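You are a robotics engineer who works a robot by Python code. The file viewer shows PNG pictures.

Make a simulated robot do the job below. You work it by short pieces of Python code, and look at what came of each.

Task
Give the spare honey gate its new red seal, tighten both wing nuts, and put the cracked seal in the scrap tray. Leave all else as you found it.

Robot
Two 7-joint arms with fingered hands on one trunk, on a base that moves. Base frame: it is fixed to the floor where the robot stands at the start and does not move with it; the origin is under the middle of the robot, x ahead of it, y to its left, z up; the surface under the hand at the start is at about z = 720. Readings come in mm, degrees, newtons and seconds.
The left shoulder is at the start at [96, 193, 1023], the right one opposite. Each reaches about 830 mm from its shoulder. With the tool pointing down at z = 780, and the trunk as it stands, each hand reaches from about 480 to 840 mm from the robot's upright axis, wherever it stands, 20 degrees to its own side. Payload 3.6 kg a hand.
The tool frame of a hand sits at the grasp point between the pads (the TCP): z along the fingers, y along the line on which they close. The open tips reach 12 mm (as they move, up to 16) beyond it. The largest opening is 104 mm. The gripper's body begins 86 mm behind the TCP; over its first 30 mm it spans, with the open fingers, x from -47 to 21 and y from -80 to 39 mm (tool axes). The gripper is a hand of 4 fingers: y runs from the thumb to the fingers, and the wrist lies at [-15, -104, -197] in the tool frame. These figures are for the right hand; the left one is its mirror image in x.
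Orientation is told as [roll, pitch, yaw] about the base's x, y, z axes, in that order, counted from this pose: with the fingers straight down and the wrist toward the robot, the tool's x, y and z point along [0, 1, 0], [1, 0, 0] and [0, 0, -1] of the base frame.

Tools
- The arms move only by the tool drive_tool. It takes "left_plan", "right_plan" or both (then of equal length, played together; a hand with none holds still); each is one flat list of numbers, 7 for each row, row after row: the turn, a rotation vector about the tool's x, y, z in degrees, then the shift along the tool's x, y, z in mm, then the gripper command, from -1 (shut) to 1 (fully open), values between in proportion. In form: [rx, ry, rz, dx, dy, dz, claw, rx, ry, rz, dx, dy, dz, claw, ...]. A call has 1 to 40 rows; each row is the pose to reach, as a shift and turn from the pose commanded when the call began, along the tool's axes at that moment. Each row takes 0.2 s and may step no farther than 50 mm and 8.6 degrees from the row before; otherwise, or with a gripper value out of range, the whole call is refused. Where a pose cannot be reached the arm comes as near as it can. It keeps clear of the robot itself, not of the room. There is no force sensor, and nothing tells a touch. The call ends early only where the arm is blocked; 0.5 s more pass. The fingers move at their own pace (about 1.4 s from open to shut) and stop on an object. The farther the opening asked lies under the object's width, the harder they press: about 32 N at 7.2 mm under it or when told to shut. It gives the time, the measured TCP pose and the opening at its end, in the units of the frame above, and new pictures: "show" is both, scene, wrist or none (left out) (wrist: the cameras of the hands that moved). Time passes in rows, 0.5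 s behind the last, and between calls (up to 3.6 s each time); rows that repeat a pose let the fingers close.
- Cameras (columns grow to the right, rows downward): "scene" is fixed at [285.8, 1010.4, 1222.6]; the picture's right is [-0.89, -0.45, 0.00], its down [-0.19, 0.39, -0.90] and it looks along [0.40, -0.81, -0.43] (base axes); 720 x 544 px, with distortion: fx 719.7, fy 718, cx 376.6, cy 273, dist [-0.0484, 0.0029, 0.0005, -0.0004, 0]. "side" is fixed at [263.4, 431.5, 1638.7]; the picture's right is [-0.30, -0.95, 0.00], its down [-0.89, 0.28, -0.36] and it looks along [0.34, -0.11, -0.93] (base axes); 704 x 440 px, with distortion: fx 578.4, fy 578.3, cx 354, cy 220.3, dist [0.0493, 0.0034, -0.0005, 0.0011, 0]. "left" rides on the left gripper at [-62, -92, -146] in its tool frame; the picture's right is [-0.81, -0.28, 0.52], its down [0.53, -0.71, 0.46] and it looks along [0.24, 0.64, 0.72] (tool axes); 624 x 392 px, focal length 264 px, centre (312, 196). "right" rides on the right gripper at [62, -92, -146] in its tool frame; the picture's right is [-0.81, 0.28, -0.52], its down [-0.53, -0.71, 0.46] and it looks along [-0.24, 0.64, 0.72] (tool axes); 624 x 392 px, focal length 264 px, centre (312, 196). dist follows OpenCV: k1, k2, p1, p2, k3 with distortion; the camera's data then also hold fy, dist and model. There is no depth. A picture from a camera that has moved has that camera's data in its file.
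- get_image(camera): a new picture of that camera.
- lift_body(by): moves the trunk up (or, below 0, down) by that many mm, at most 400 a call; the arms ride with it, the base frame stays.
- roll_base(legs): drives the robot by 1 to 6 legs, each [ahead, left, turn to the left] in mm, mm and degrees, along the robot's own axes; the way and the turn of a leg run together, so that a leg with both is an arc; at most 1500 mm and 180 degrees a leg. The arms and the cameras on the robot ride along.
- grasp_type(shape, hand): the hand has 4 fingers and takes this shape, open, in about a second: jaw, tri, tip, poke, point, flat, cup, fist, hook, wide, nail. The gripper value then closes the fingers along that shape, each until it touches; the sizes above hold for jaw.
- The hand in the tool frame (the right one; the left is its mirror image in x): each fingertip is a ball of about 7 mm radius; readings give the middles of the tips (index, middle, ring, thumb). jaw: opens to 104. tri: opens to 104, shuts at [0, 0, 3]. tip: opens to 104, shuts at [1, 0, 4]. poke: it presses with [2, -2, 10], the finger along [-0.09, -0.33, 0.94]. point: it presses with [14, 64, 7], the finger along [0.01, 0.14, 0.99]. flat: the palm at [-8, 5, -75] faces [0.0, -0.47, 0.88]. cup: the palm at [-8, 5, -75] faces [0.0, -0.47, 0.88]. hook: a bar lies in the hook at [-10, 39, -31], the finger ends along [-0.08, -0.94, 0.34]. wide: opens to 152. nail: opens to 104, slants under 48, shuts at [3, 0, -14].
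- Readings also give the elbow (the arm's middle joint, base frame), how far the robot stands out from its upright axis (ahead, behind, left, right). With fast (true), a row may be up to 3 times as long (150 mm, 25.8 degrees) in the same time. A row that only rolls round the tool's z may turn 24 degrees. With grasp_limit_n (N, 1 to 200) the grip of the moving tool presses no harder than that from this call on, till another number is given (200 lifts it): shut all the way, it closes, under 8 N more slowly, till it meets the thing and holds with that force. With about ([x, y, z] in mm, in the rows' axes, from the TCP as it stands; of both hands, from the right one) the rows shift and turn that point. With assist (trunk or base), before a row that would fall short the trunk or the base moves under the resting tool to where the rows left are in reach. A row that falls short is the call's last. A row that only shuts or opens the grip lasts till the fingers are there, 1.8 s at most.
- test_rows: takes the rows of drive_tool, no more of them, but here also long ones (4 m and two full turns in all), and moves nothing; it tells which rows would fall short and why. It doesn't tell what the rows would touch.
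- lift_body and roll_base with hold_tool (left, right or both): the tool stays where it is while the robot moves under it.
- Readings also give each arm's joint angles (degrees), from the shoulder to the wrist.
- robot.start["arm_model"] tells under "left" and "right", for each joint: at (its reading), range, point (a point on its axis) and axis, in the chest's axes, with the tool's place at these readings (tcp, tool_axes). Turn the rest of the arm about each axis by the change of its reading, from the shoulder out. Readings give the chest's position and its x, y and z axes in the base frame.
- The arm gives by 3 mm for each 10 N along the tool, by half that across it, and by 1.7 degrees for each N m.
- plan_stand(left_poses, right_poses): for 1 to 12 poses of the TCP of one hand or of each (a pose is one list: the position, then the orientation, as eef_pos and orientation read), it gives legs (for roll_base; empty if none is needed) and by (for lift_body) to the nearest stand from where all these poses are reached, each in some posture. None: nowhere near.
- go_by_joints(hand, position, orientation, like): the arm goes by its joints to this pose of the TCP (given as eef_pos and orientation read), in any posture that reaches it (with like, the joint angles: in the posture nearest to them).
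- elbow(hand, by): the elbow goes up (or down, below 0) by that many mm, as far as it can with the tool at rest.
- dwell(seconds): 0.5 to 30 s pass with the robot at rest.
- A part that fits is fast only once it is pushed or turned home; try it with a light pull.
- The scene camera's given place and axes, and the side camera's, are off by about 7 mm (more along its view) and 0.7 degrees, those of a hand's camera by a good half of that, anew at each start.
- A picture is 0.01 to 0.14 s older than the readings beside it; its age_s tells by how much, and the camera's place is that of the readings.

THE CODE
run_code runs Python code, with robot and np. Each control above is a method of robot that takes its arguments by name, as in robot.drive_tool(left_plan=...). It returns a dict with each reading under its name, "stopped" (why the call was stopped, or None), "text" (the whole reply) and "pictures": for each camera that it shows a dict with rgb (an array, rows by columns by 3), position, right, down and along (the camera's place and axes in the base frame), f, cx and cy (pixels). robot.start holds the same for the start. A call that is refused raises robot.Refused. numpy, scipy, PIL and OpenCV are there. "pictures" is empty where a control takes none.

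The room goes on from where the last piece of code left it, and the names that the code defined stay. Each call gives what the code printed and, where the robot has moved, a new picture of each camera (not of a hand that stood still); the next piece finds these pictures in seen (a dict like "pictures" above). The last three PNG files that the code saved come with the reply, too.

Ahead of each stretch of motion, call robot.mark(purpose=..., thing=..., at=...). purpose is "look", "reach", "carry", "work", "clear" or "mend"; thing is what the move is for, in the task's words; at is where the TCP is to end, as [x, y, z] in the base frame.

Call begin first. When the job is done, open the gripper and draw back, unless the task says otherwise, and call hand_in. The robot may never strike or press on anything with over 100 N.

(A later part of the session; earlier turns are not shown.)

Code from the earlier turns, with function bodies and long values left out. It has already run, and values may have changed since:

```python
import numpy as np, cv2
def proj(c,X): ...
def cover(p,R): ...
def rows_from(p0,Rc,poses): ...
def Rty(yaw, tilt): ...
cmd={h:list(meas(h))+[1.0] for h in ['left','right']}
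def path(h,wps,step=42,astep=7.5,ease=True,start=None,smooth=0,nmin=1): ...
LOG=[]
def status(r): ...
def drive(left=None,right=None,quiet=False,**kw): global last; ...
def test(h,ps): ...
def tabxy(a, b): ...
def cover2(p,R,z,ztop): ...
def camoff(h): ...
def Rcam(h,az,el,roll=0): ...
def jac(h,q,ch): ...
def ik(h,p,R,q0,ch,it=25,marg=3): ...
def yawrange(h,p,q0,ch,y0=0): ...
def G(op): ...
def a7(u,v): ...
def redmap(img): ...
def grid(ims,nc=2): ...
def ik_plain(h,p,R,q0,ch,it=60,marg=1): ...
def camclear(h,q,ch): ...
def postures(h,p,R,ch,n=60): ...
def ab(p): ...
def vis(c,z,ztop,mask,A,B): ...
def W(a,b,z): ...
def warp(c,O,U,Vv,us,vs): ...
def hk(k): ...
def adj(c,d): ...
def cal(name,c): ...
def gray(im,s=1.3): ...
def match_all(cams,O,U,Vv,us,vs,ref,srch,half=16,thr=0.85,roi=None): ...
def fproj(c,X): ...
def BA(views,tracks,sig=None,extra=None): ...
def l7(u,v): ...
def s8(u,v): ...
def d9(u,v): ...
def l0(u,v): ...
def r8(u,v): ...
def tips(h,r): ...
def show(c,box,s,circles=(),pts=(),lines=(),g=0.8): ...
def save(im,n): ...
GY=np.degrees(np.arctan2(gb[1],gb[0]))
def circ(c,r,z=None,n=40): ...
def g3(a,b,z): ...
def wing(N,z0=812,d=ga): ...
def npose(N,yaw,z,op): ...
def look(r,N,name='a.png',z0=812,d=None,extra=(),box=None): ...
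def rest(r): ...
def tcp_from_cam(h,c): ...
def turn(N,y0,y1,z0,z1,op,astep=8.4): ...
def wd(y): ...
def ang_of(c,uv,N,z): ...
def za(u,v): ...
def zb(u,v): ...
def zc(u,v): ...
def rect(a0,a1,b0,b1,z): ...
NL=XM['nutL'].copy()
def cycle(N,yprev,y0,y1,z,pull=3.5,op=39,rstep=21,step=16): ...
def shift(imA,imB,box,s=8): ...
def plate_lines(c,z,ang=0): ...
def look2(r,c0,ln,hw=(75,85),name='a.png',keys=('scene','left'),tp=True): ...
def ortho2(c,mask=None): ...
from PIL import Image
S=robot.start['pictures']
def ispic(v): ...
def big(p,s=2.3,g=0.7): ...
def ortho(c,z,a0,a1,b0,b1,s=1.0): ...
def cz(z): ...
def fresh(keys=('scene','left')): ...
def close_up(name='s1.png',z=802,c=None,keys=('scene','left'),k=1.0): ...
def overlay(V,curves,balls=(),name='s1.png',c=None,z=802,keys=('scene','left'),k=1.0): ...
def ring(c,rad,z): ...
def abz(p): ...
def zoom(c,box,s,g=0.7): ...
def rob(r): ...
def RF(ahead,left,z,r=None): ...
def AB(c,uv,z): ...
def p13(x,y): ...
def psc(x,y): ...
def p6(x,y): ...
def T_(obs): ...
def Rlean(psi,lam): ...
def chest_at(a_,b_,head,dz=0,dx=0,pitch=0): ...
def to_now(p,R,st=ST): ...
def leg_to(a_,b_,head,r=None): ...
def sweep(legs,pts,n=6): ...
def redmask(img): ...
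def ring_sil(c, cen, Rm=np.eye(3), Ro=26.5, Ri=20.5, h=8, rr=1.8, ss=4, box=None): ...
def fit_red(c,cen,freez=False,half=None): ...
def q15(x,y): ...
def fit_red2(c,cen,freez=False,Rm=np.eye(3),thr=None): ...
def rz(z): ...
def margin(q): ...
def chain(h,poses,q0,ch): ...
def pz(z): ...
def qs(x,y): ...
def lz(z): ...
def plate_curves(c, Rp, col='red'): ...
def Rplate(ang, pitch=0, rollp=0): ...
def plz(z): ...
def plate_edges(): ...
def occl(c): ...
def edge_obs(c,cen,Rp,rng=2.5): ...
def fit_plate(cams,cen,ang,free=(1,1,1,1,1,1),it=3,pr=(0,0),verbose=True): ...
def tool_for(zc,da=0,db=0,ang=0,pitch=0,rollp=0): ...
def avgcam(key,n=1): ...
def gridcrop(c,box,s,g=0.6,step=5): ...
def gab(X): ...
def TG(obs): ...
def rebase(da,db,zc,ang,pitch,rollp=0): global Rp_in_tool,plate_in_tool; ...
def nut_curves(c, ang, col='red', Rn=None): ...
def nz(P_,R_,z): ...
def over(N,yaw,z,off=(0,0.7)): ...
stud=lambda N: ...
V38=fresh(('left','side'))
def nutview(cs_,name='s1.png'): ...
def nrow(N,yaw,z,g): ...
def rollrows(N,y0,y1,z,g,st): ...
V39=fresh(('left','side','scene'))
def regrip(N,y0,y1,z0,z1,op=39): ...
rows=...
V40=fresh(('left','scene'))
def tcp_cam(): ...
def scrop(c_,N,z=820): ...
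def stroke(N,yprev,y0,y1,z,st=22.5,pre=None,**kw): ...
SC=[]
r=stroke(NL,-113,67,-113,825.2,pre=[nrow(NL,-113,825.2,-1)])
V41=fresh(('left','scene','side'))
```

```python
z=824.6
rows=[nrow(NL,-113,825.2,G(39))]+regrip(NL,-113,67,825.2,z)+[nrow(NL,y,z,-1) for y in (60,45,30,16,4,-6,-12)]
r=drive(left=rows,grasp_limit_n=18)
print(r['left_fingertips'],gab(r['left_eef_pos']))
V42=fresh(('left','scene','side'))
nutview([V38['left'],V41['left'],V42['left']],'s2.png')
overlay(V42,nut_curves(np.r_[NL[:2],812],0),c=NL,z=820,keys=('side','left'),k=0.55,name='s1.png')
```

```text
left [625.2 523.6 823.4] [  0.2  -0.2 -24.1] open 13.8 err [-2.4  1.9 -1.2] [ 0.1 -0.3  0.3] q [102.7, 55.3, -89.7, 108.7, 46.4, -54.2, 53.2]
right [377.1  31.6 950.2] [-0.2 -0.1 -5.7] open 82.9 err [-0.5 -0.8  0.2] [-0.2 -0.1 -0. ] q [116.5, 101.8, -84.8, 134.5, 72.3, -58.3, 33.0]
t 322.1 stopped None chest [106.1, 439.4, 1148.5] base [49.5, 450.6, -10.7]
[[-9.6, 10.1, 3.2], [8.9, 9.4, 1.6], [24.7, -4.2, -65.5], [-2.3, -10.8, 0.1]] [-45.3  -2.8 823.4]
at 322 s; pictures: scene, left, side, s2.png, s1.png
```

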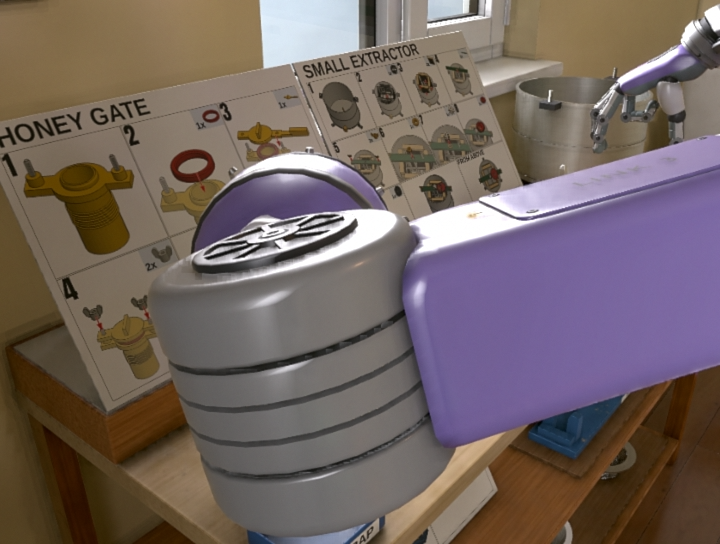

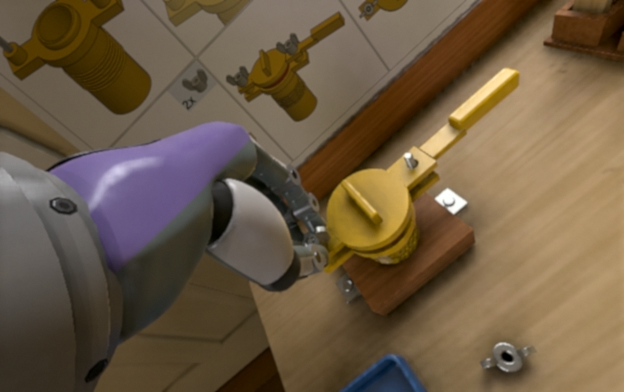

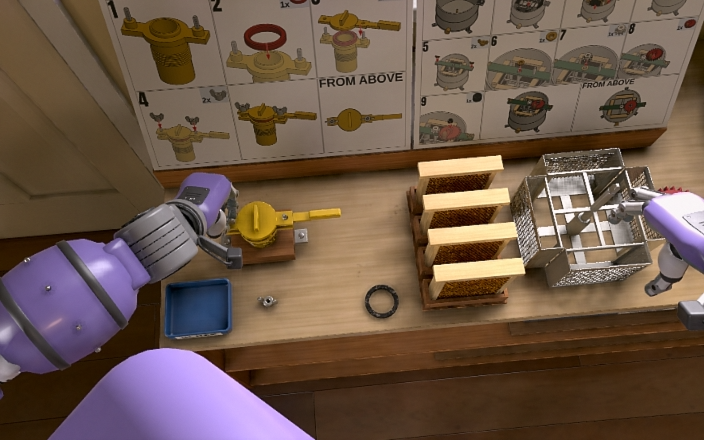

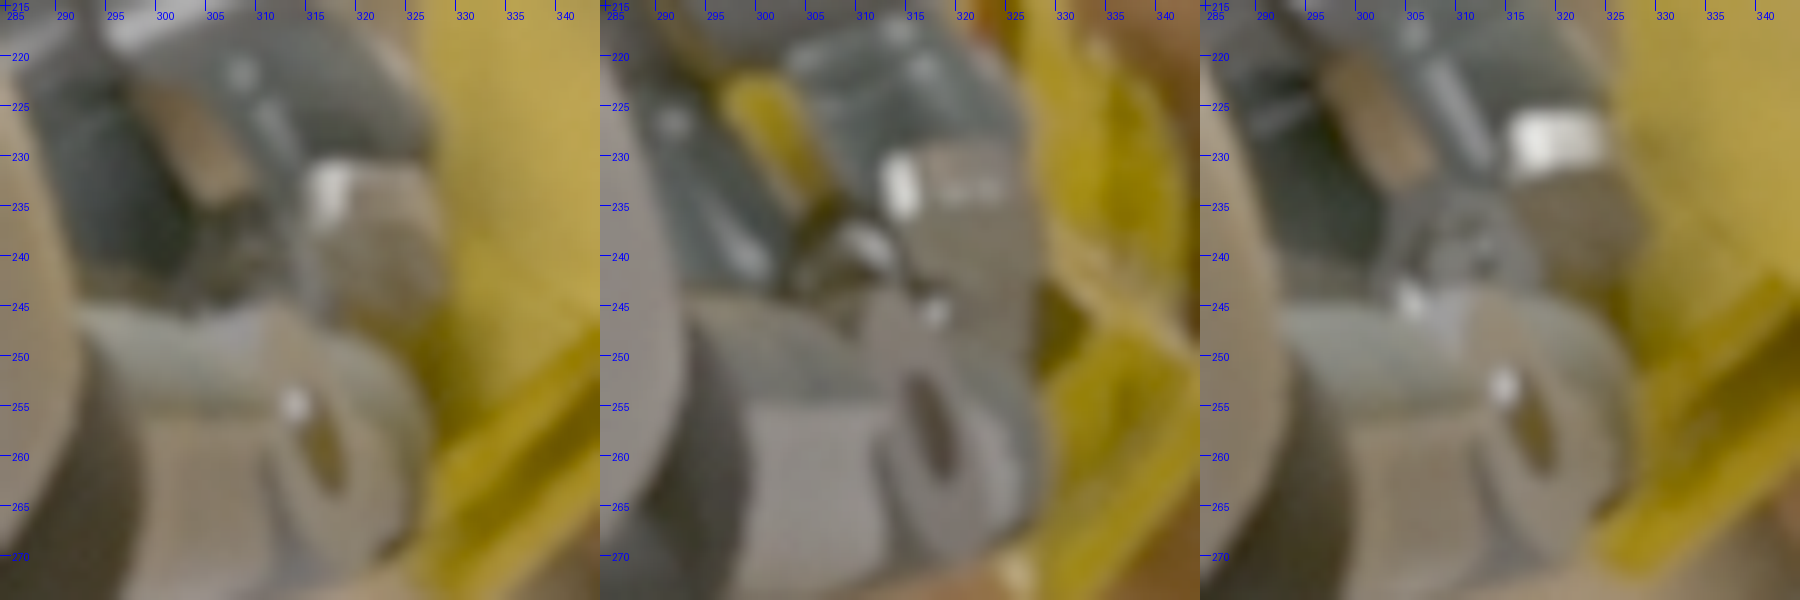

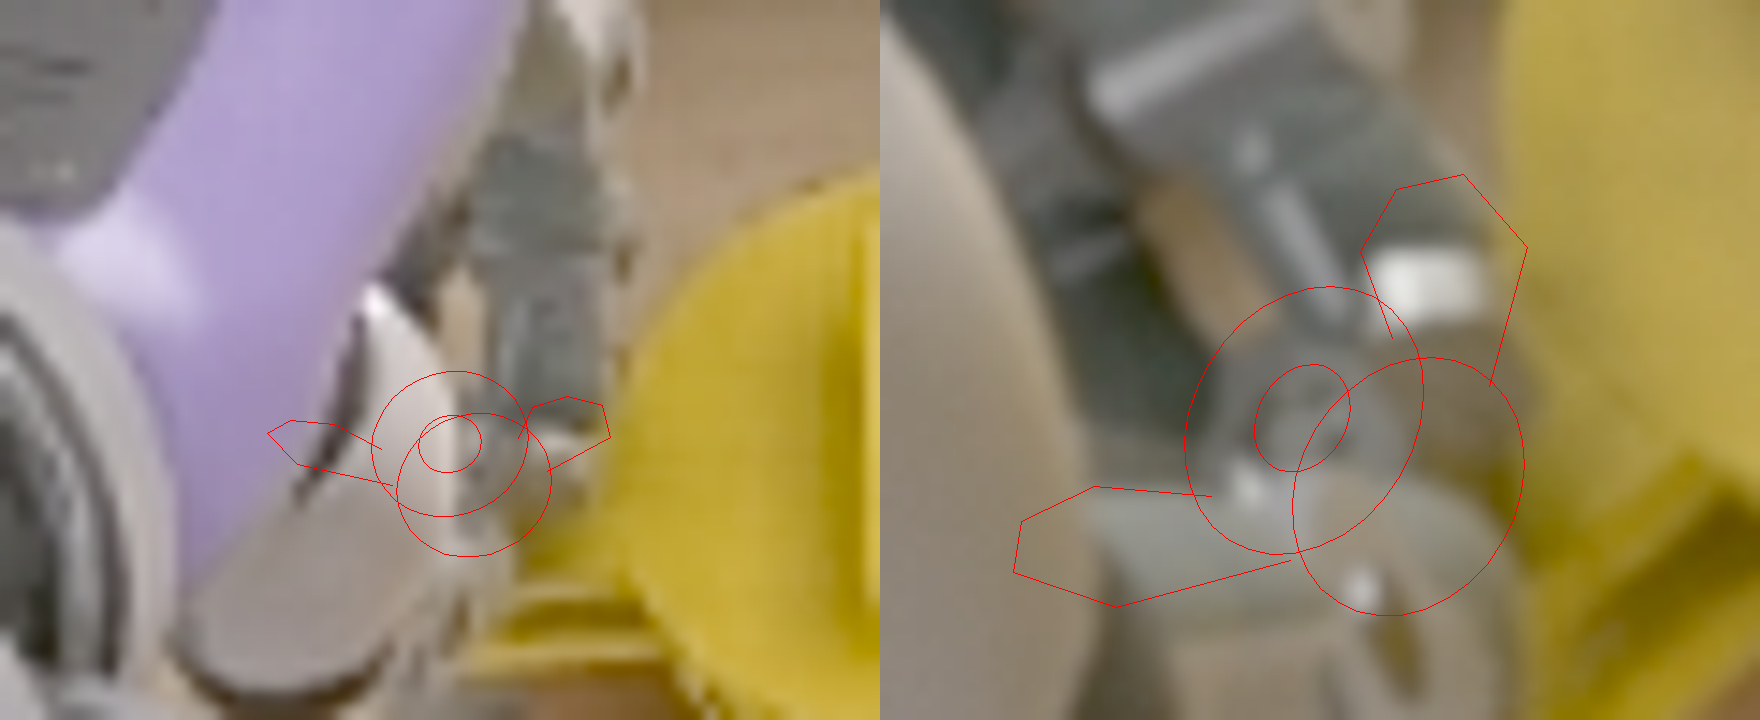

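```python
import inspect
V=fresh(('scene','side','left'))
prevL=V['left']
nutview([V['left']],'s1.png')
Image.fromarray(V['left']['rgb']).resize((1248,784),Image.BICUBIC).save('s2.png')
Image.fromarray(V['side']['rgb']).resize((1408,880),Image.BICUBIC).save('s3.png')
```

```text
at 322 s; pictures: s1.png, s2.png, s3.png
```

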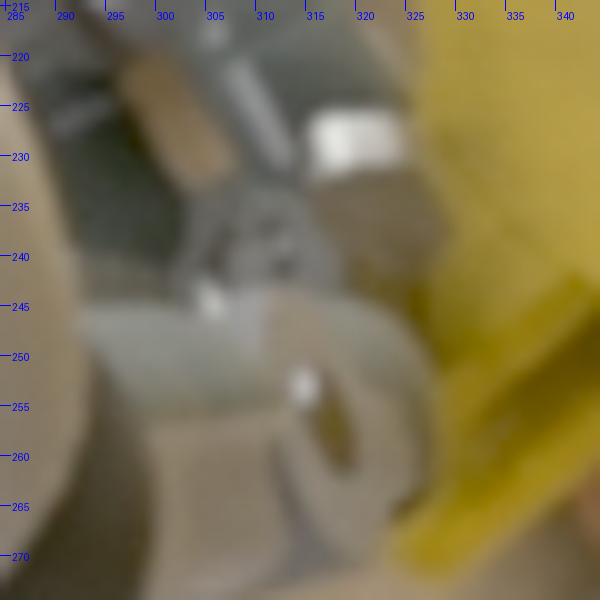

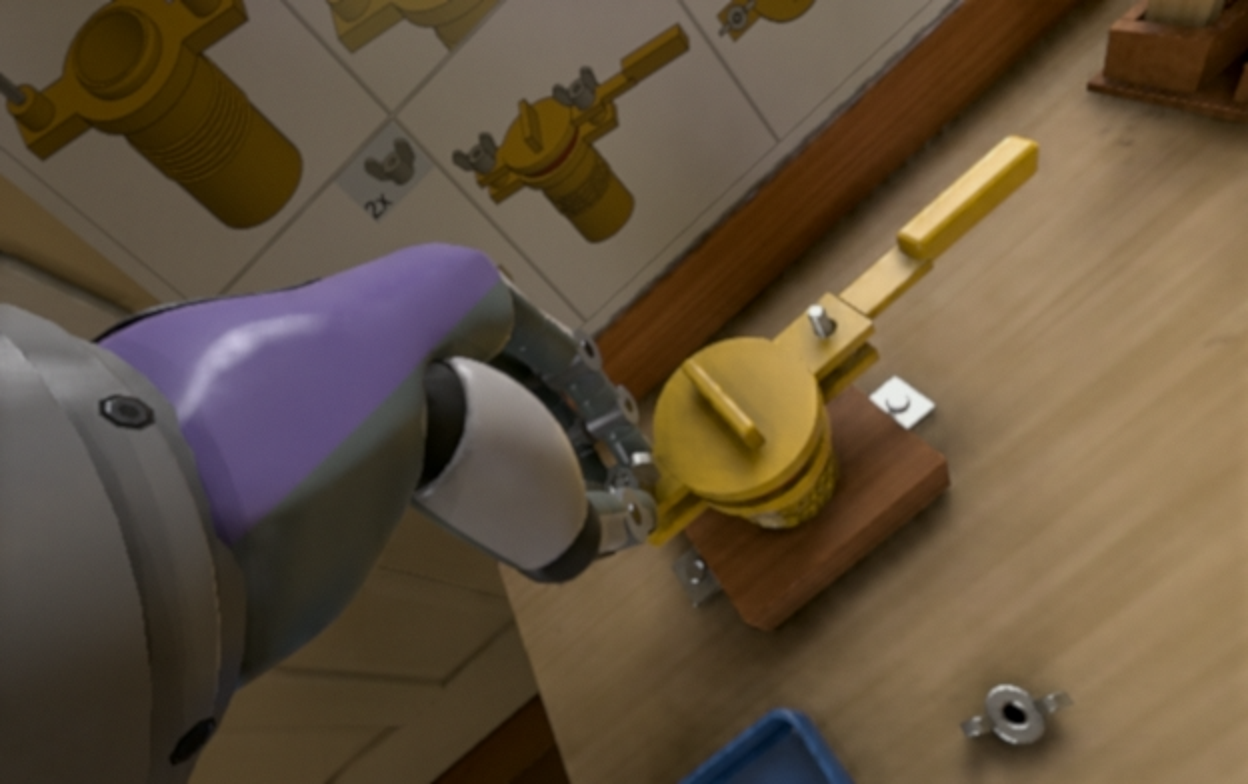

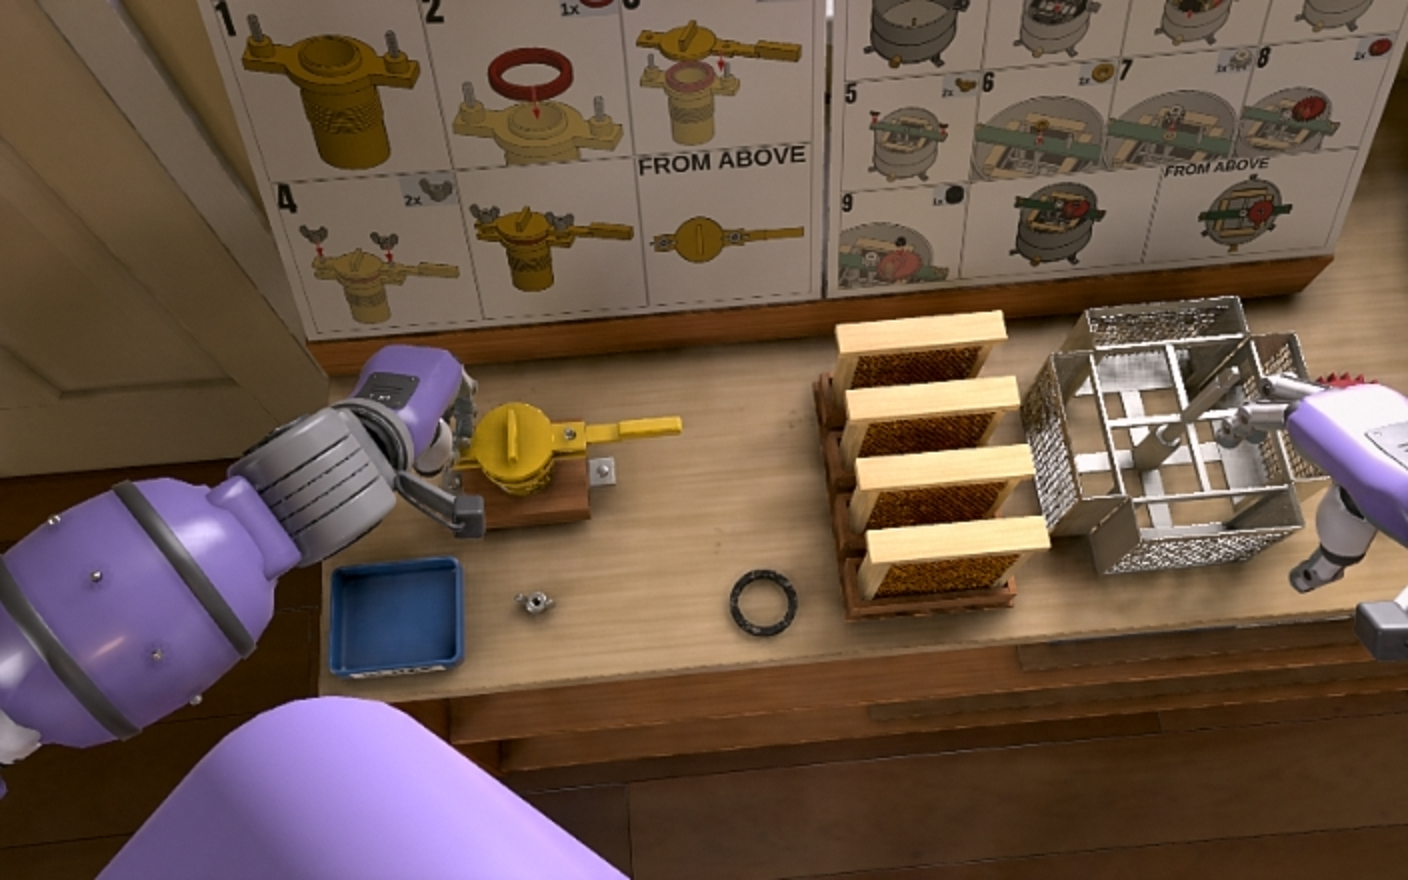

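```python
robot.mark(purpose='work',thing='left wing nut',at=[NL[0],NL[1],824.6])
r=drive(left=[nrow(NL,y,824.6,-1) for y in (-21,-30,-37)],quiet=True,show='both')
print(r['left_opening'],r['left_orientation'],r['left_eef_pos'],gab(r['left_eef_pos']),r['left_fingertips'],r['time_s'])
V=fresh(('scene','side','left'))
nutview([prevL,V['left']],'s1.png')
overlay(V,nut_curves(np.r_[NL[:2],812],-10),c=NL,z=818,keys=('left','side'),k=0.6,name='s2.png')
```

```text
13.7 [0.1, -0.3, -49.6] [626.9, 523.4, 822.8] [-45.5  -1.1 822.8] [[-9.6, 10.1, 3.2], [8.9, 9.4, 1.6], [24.7, -4.2, -65.5], [-0.7, -11.1, 2.5]] 323.0
at 323 s; pictures: scene, left, side, s1.png, s2.png
```

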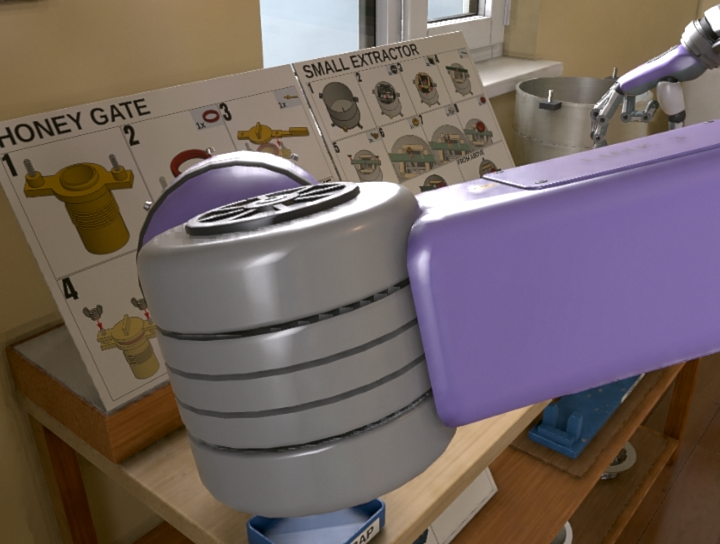

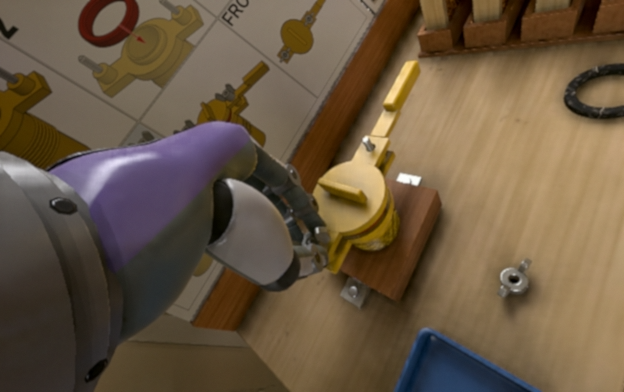

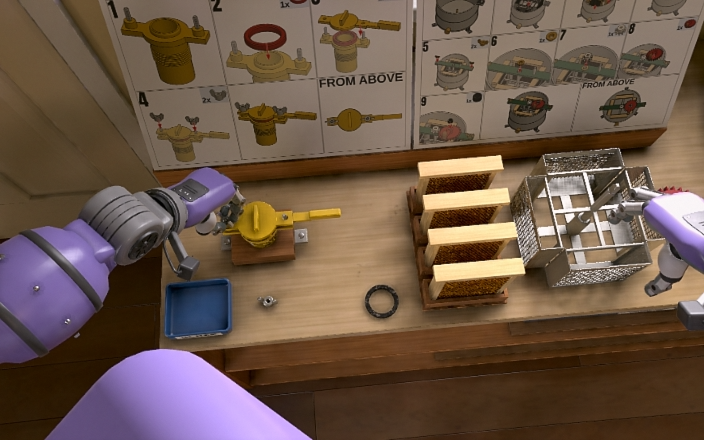

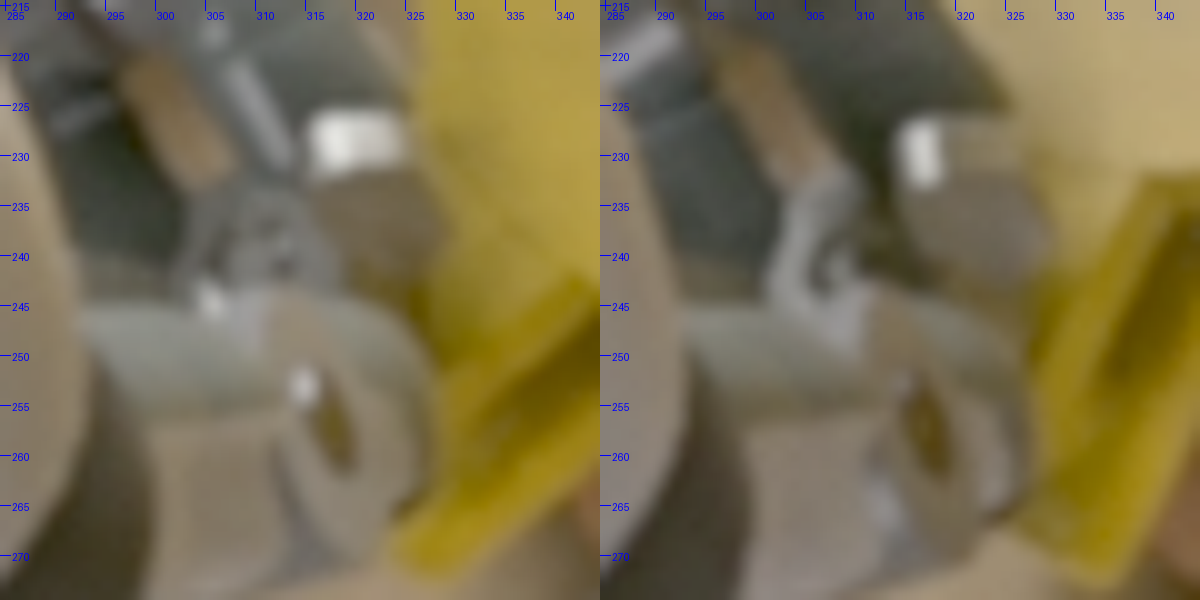

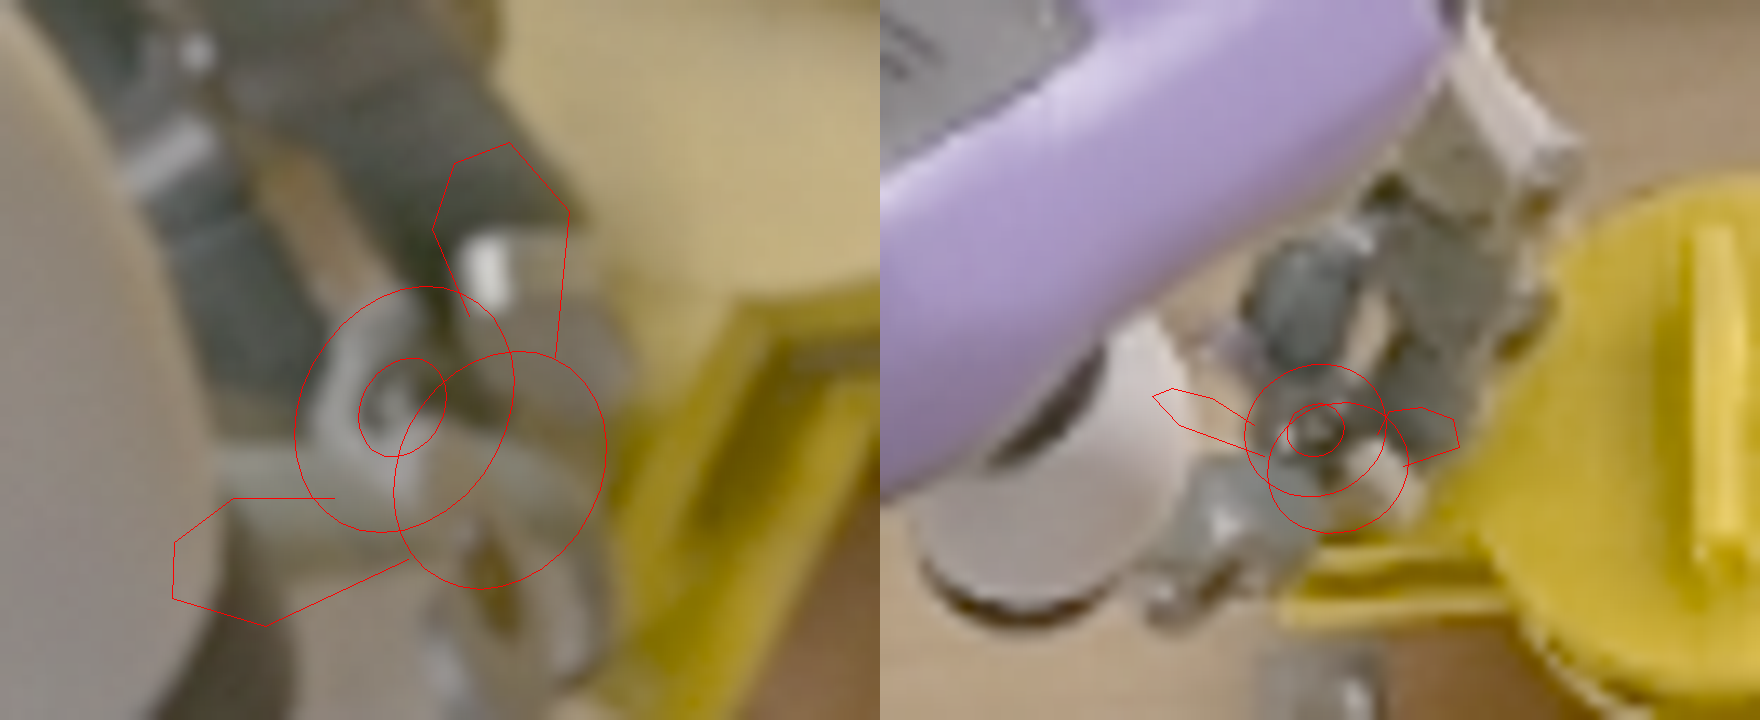

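```python
prevL=V['left']
r=drive(left=[nrow(NL,y,824.2,-1) for y in (-47,-59,-71,-78)],quiet=True,show='both')
print(r['left_opening'],r['left_orientation'],r['left_eef_pos'],gab(r['left_eef_pos']),r['left_fingertips'],r['time_s'])
V=fresh(('scene','side','left'))
nutview([prevL,V['left']],'s1.png')
overlay(V,nut_curves(np.r_[NL[:2],812],-78),c=NL,z=818,keys=('left','side'),k=0.6,name='s2.png')
```

```text
13.1 [0.2, -0.4, -90.3] [628.3, 523.3, 822.2] [-45.7   0.3 822.2] [[-8.3, 12.2, 2.9], [8.8, 9.0, 2.4], [24.7, -4.2, -65.5], [-2.8, -11.0, 2.2]] 324.2
at 324 s; pictures: scene, left, side, s1.png, s2.png
```

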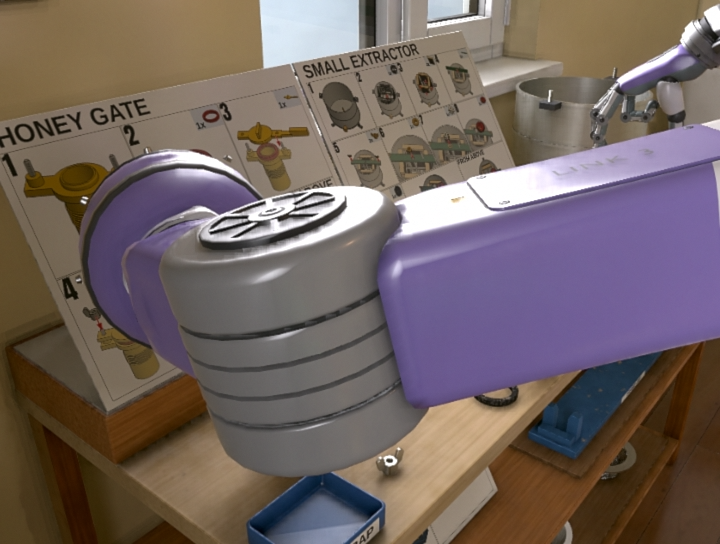

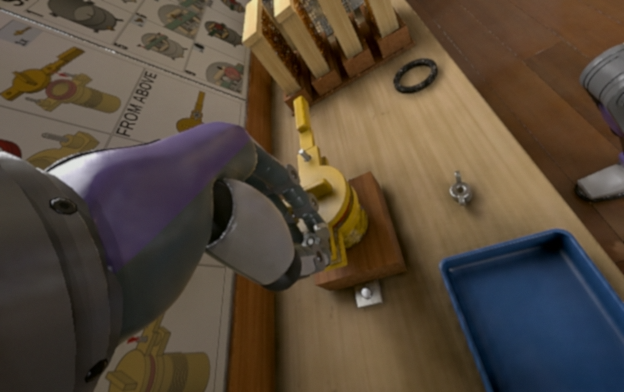

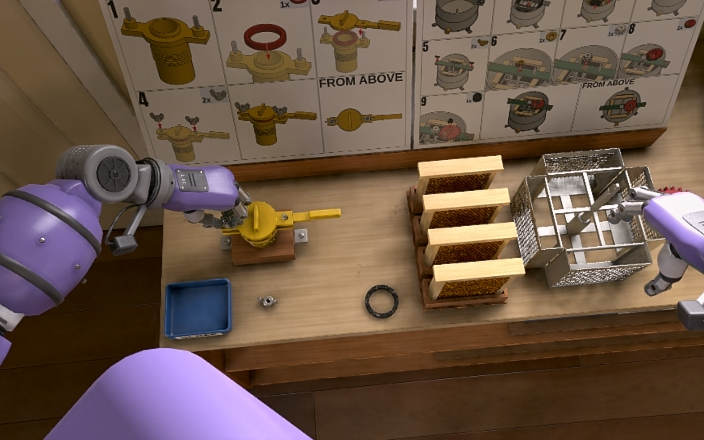

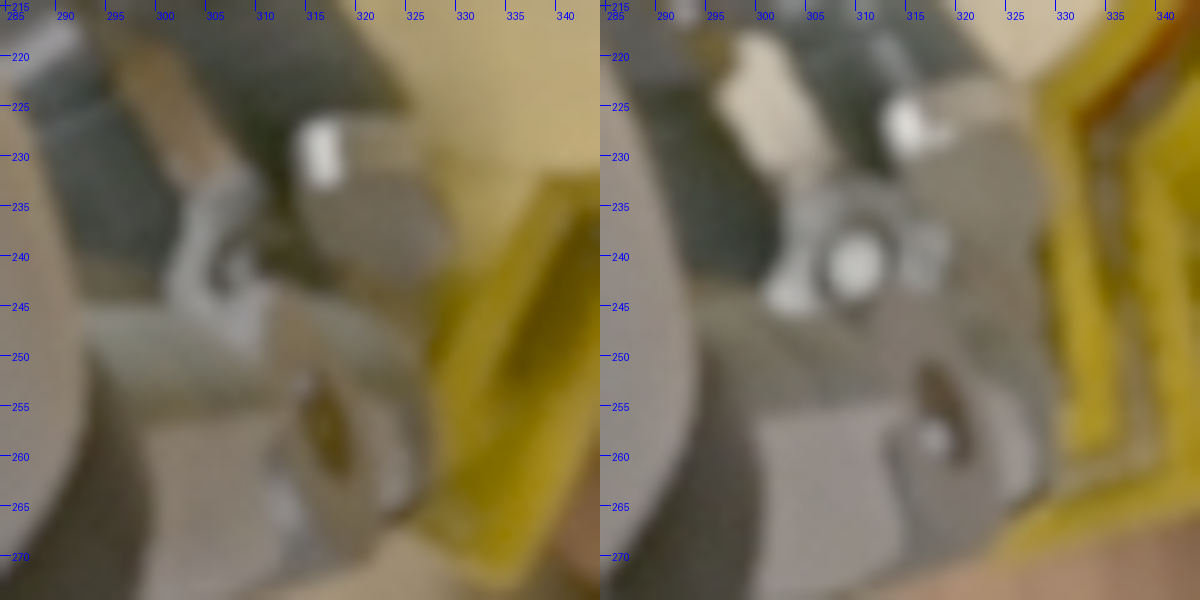

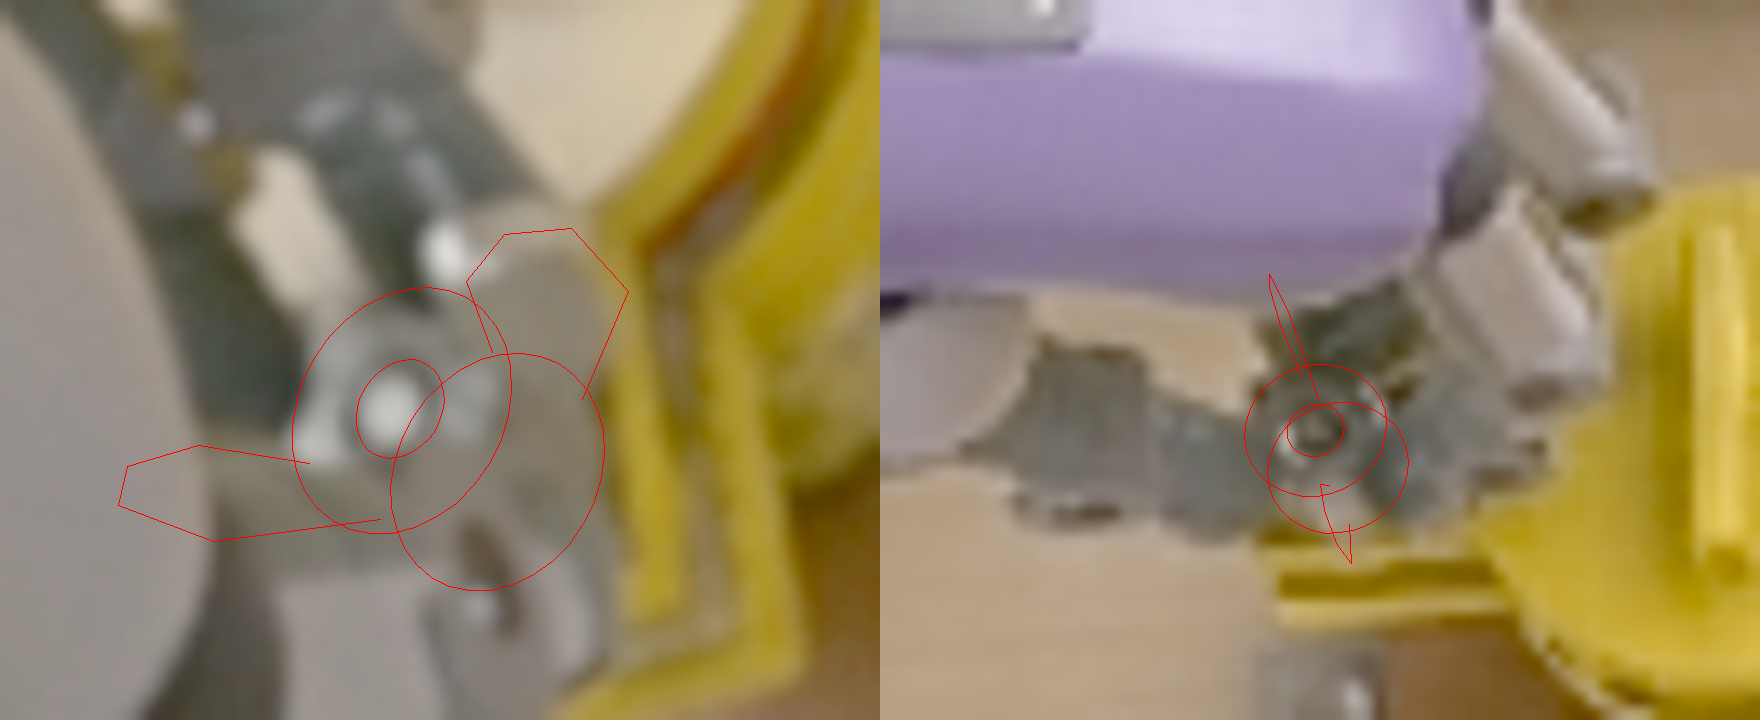

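```python
prevL=V['left']
r=drive(left=[nrow(NL,y,823.8,-1) for y in (-88,-100,-110)],quiet=True,show='both')
print(r['left_opening'],r['left_orientation'],r['left_eef_pos'],gab(r['left_eef_pos']),r['left_fingertips'],r['time_s'])
V=fresh(('scene','side','left'))
nutview([prevL,V['left']],'s1.png')
overlay(V,nut_curves(np.r_[NL[:2],812],-100),c=NL,z=818,keys=('left','side'),k=0.6,name='s2.png')
overlay(V,nut_curves(np.r_[NL[:2],812],-100),c=NL,z=818,keys=('scene',),k=0.6,name='s3.png')
```

```text
12.6 [0.5, -0.2, -121.9] [630.5, 523.0, 821.5] [-45.9   2.5 821.5] [[-8.0, 12.7, 3.1], [9.2, 7.3, 1.1], [24.7, -4.2, -65.5], [-2.3, -10.6, 2.1]] 325.1
at 325 s; pictures: scene, left, side, s1.png, s2.png, s3.png
```

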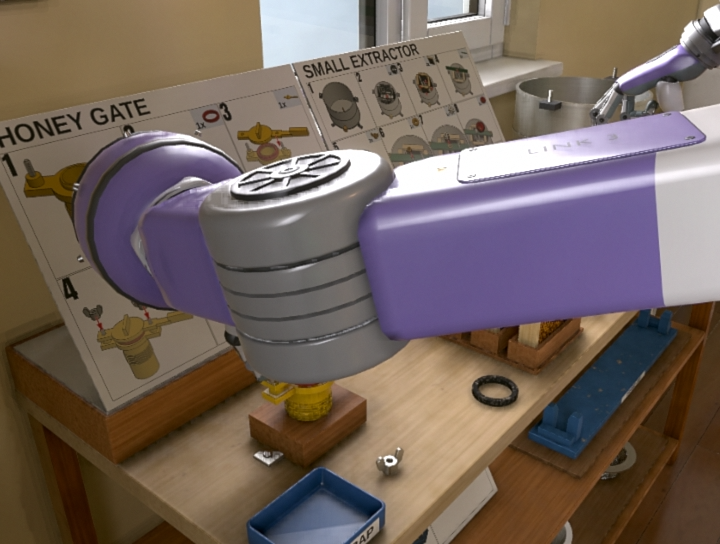

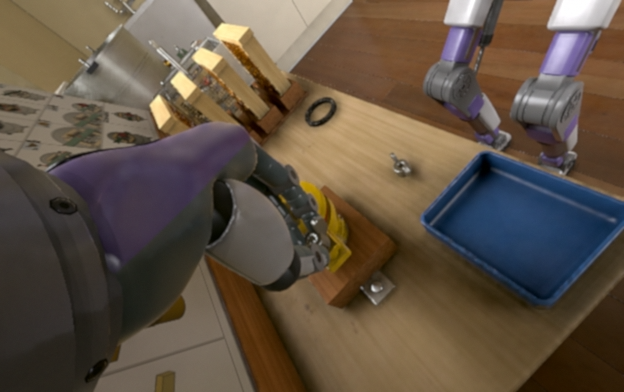

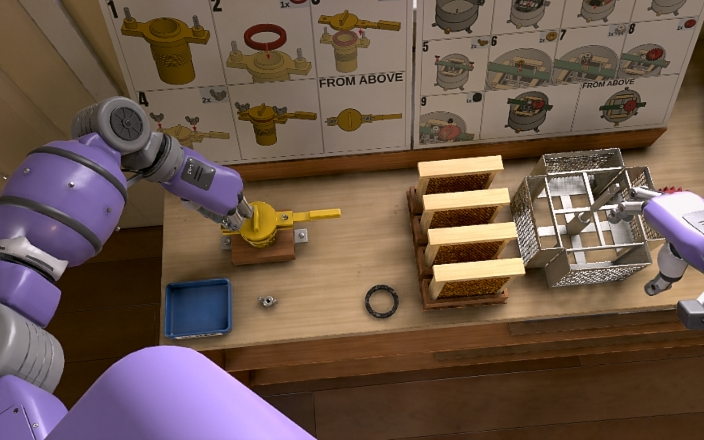

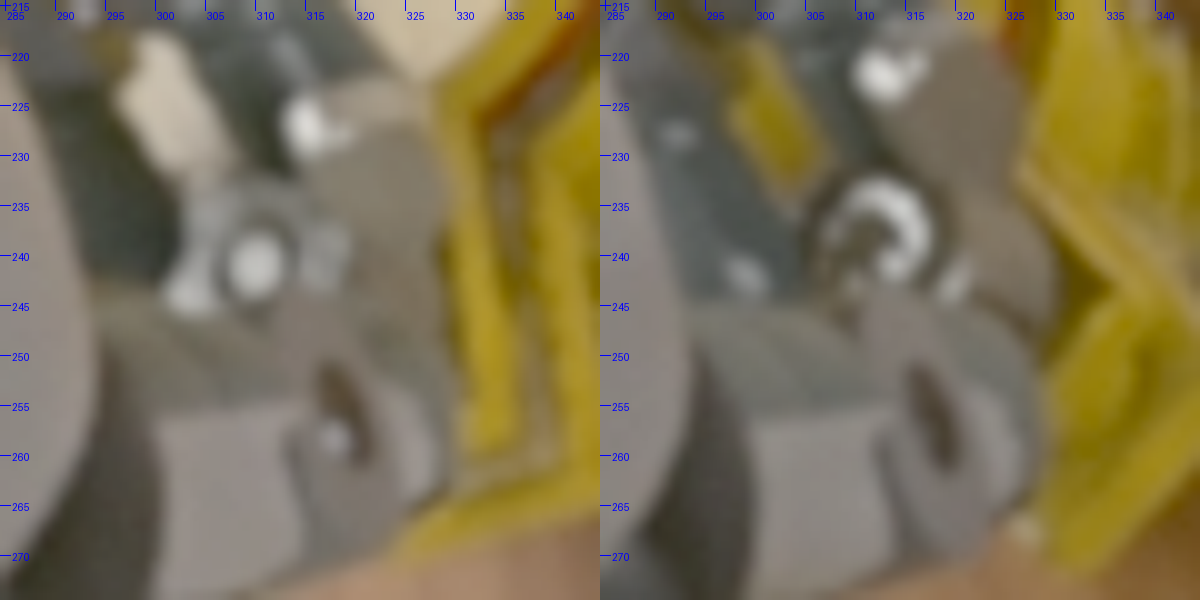

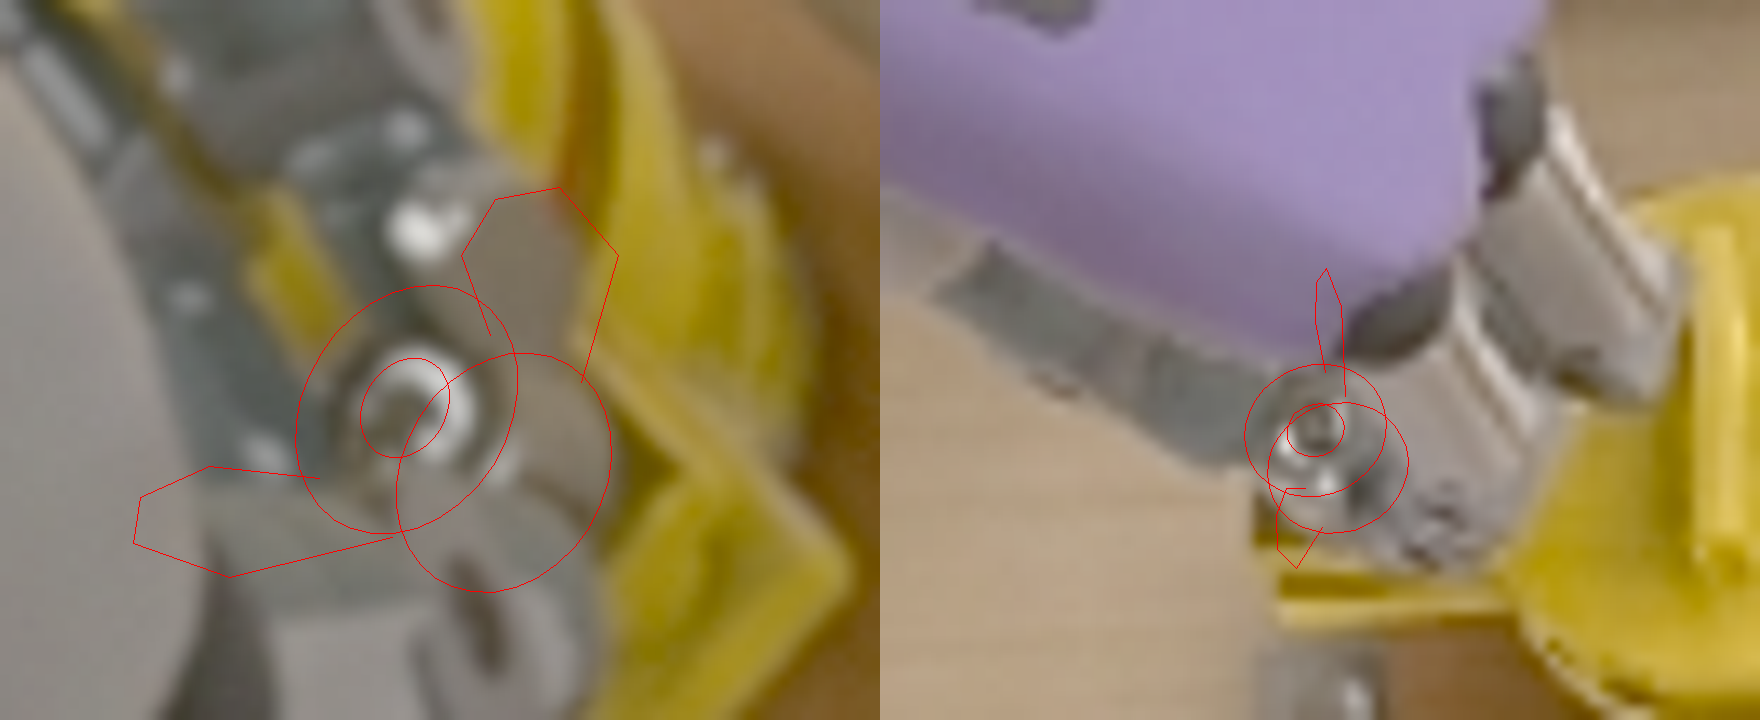

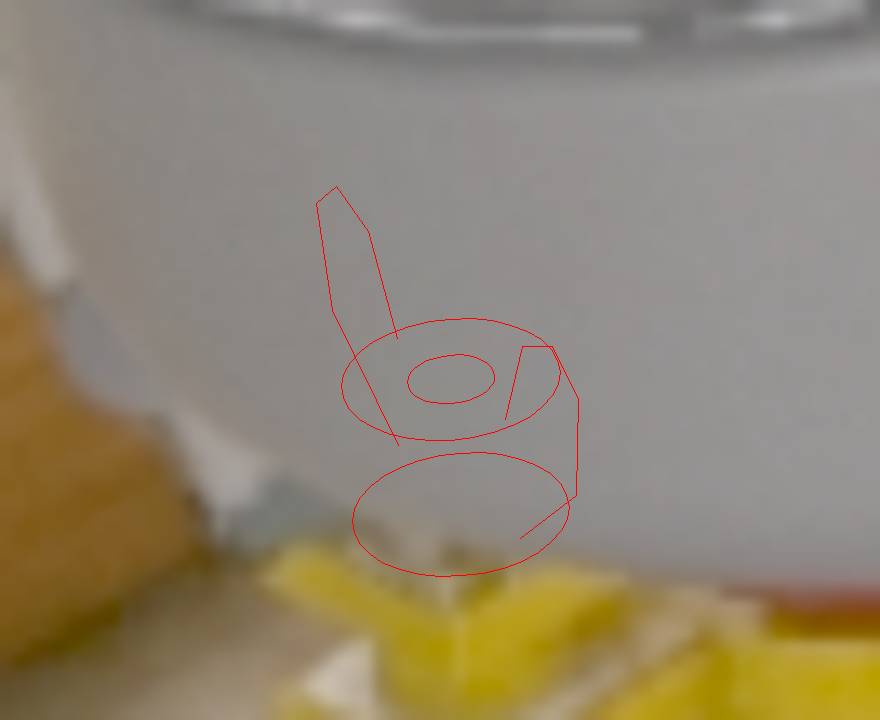

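```python
for r_ in LOG[-16:]:
    print(r_['time_s'],np.round(gab(r_['left_eef_pos']),1),np.round(np.array(r_['left_orientation'])-[0,0,GY],1),r_['left_opening'],r_['left_fingertips'][:2],r_['left_fingertips'][3])
cs=[]
for a_,col in [(-70,'lime'),(-85,'red'),(-100,'cyan')]:
    cs+=nut_curves(np.r_[NL[:2],812],a_,col)[3:]
overlay(V,cs,c=NL,z=818,keys=('left','side'),k=0.5,name='s2.png')
overlay(V,[],c=NL,z=818,keys=('left','side'),k=0.5,name='s1.png')
```

```text
263.5 [ -0.1  -2.2 822. ] [  0.7  -2.5 -91.3] 1.2 [[-8.7, 6.7, 4.2], [9.6, 5.0, 3.2]] [-0.2, -8.6, 1.3]
267.7 [-118.2   -4.6  755.4] [  0.1  -0.1 -17. ] 33.6 [[-8.3, 24.4, 4.1], [7.6, 24.0, 4.0]] [-0.1, -25.2, 3.0]
270.0 [-117.7   -5.4  734.1] [  0.   -0.2 -18.9] 6.7 [[-8.4, 9.5, 3.8], [9.2, 11.2, 3.9]] [1.5, -12.0, 3.1]
272.5 [-44.6   0.1 838.7] [  0.    0.  -15.1] 7.1 [[-8.4, 9.5, 3.8], [9.2, 11.2, 3.9]] [-0.4, -11.9, 2.5]
274.2 [-45.3  -0.6 827.1] [  0.   -0.1 -15.1] 7.1 [[-8.4, 9.5, 3.8], [8.3, 10.6, 2.9]] [-0.4, -11.9, 2.5]
276.2 [-45.8  -0.1 826.5] [   0.3   -0.3 -111.7] 7.0 [[-8.2, 7.9, 3.5], [8.8, 8.9, 2.7]] [-1.3, -12.0, 2.8]
277.9 [-45.1  -0.9 824.6] [   0.2   -0.2 -111.9] 38.6 [[-7.6, 27.3, 3.7], [9.0, 26.4, 4.1]] [0.0, -28.0, 2.7]
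284.9 [-45.   -0.1 825.5] [   0.1   -0.4 -113. ] 5.3 [[-8.3, 9.2, 3.3], [9.0, 8.9, 4.5]] [-1.1, -12.0, 3.4]
292.8 [-44.8   0.1 825.5] [   0.1   -0.5 -113.1] 5.4 [[-10.5, 8.6, 3.7], [9.0, 8.9, 4.5]] [0.7, -11.9, 3.7]
300.4 [-45.5   0.3 825.1] [   0.5   -0.4 -112.9] 8.1 [[-8.4, 9.8, 4.3], [9.9, 9.0, 4.7]] [-0.3, -12.1, 1.7]
308.1 [-44.2  -1.1 823. ] [  -0.2   -0.5 -112.9] 6.6 [[-10.1, 8.9, 3.4], [9.9, 10.9, 3.9]] [-0.9, -12.0, 2.4]
315.4 [-44.7  -1.3 822.8] [   0.3   -0.5 -112.7] 6.7 [[-10.1, 8.9, 3.4], [10.0, 8.8, 2.9]] [-0.9, -12.0, 2.4]
322.1 [-45.3  -2.8 823.4] [  0.2  -0.2 -11.7] 13.8 [[-9.6, 10.1, 3.2], [8.9, 9.4, 1.6]] [-2.3, -10.8, 0.1]
323.0 [-45.5  -1.1 822.8] [  0.1  -0.3 -37.2] 13.7 [[-9.6, 10.1, 3.2], [8.9, 9.4, 1.6]] [-0.7, -11.1, 2.5]
324.2 [-45.7   0.3 822.2] [  0.2  -0.4 -77.9] 13.1 [[-8.3, 12.2, 2.9], [8.8, 9.0, 2.4]] [-2.8, -11.0, 2.2]
325.1 [-45.9   2.5 821.5] [   0.5   -0.2 -109.5] 12.6 [[-8.0, 12.7, 3.1], [9.2, 7.3, 1.1]] [-2.3, -10.6, 2.1]
at 325 s; pictures: s2.png, s1.png
```

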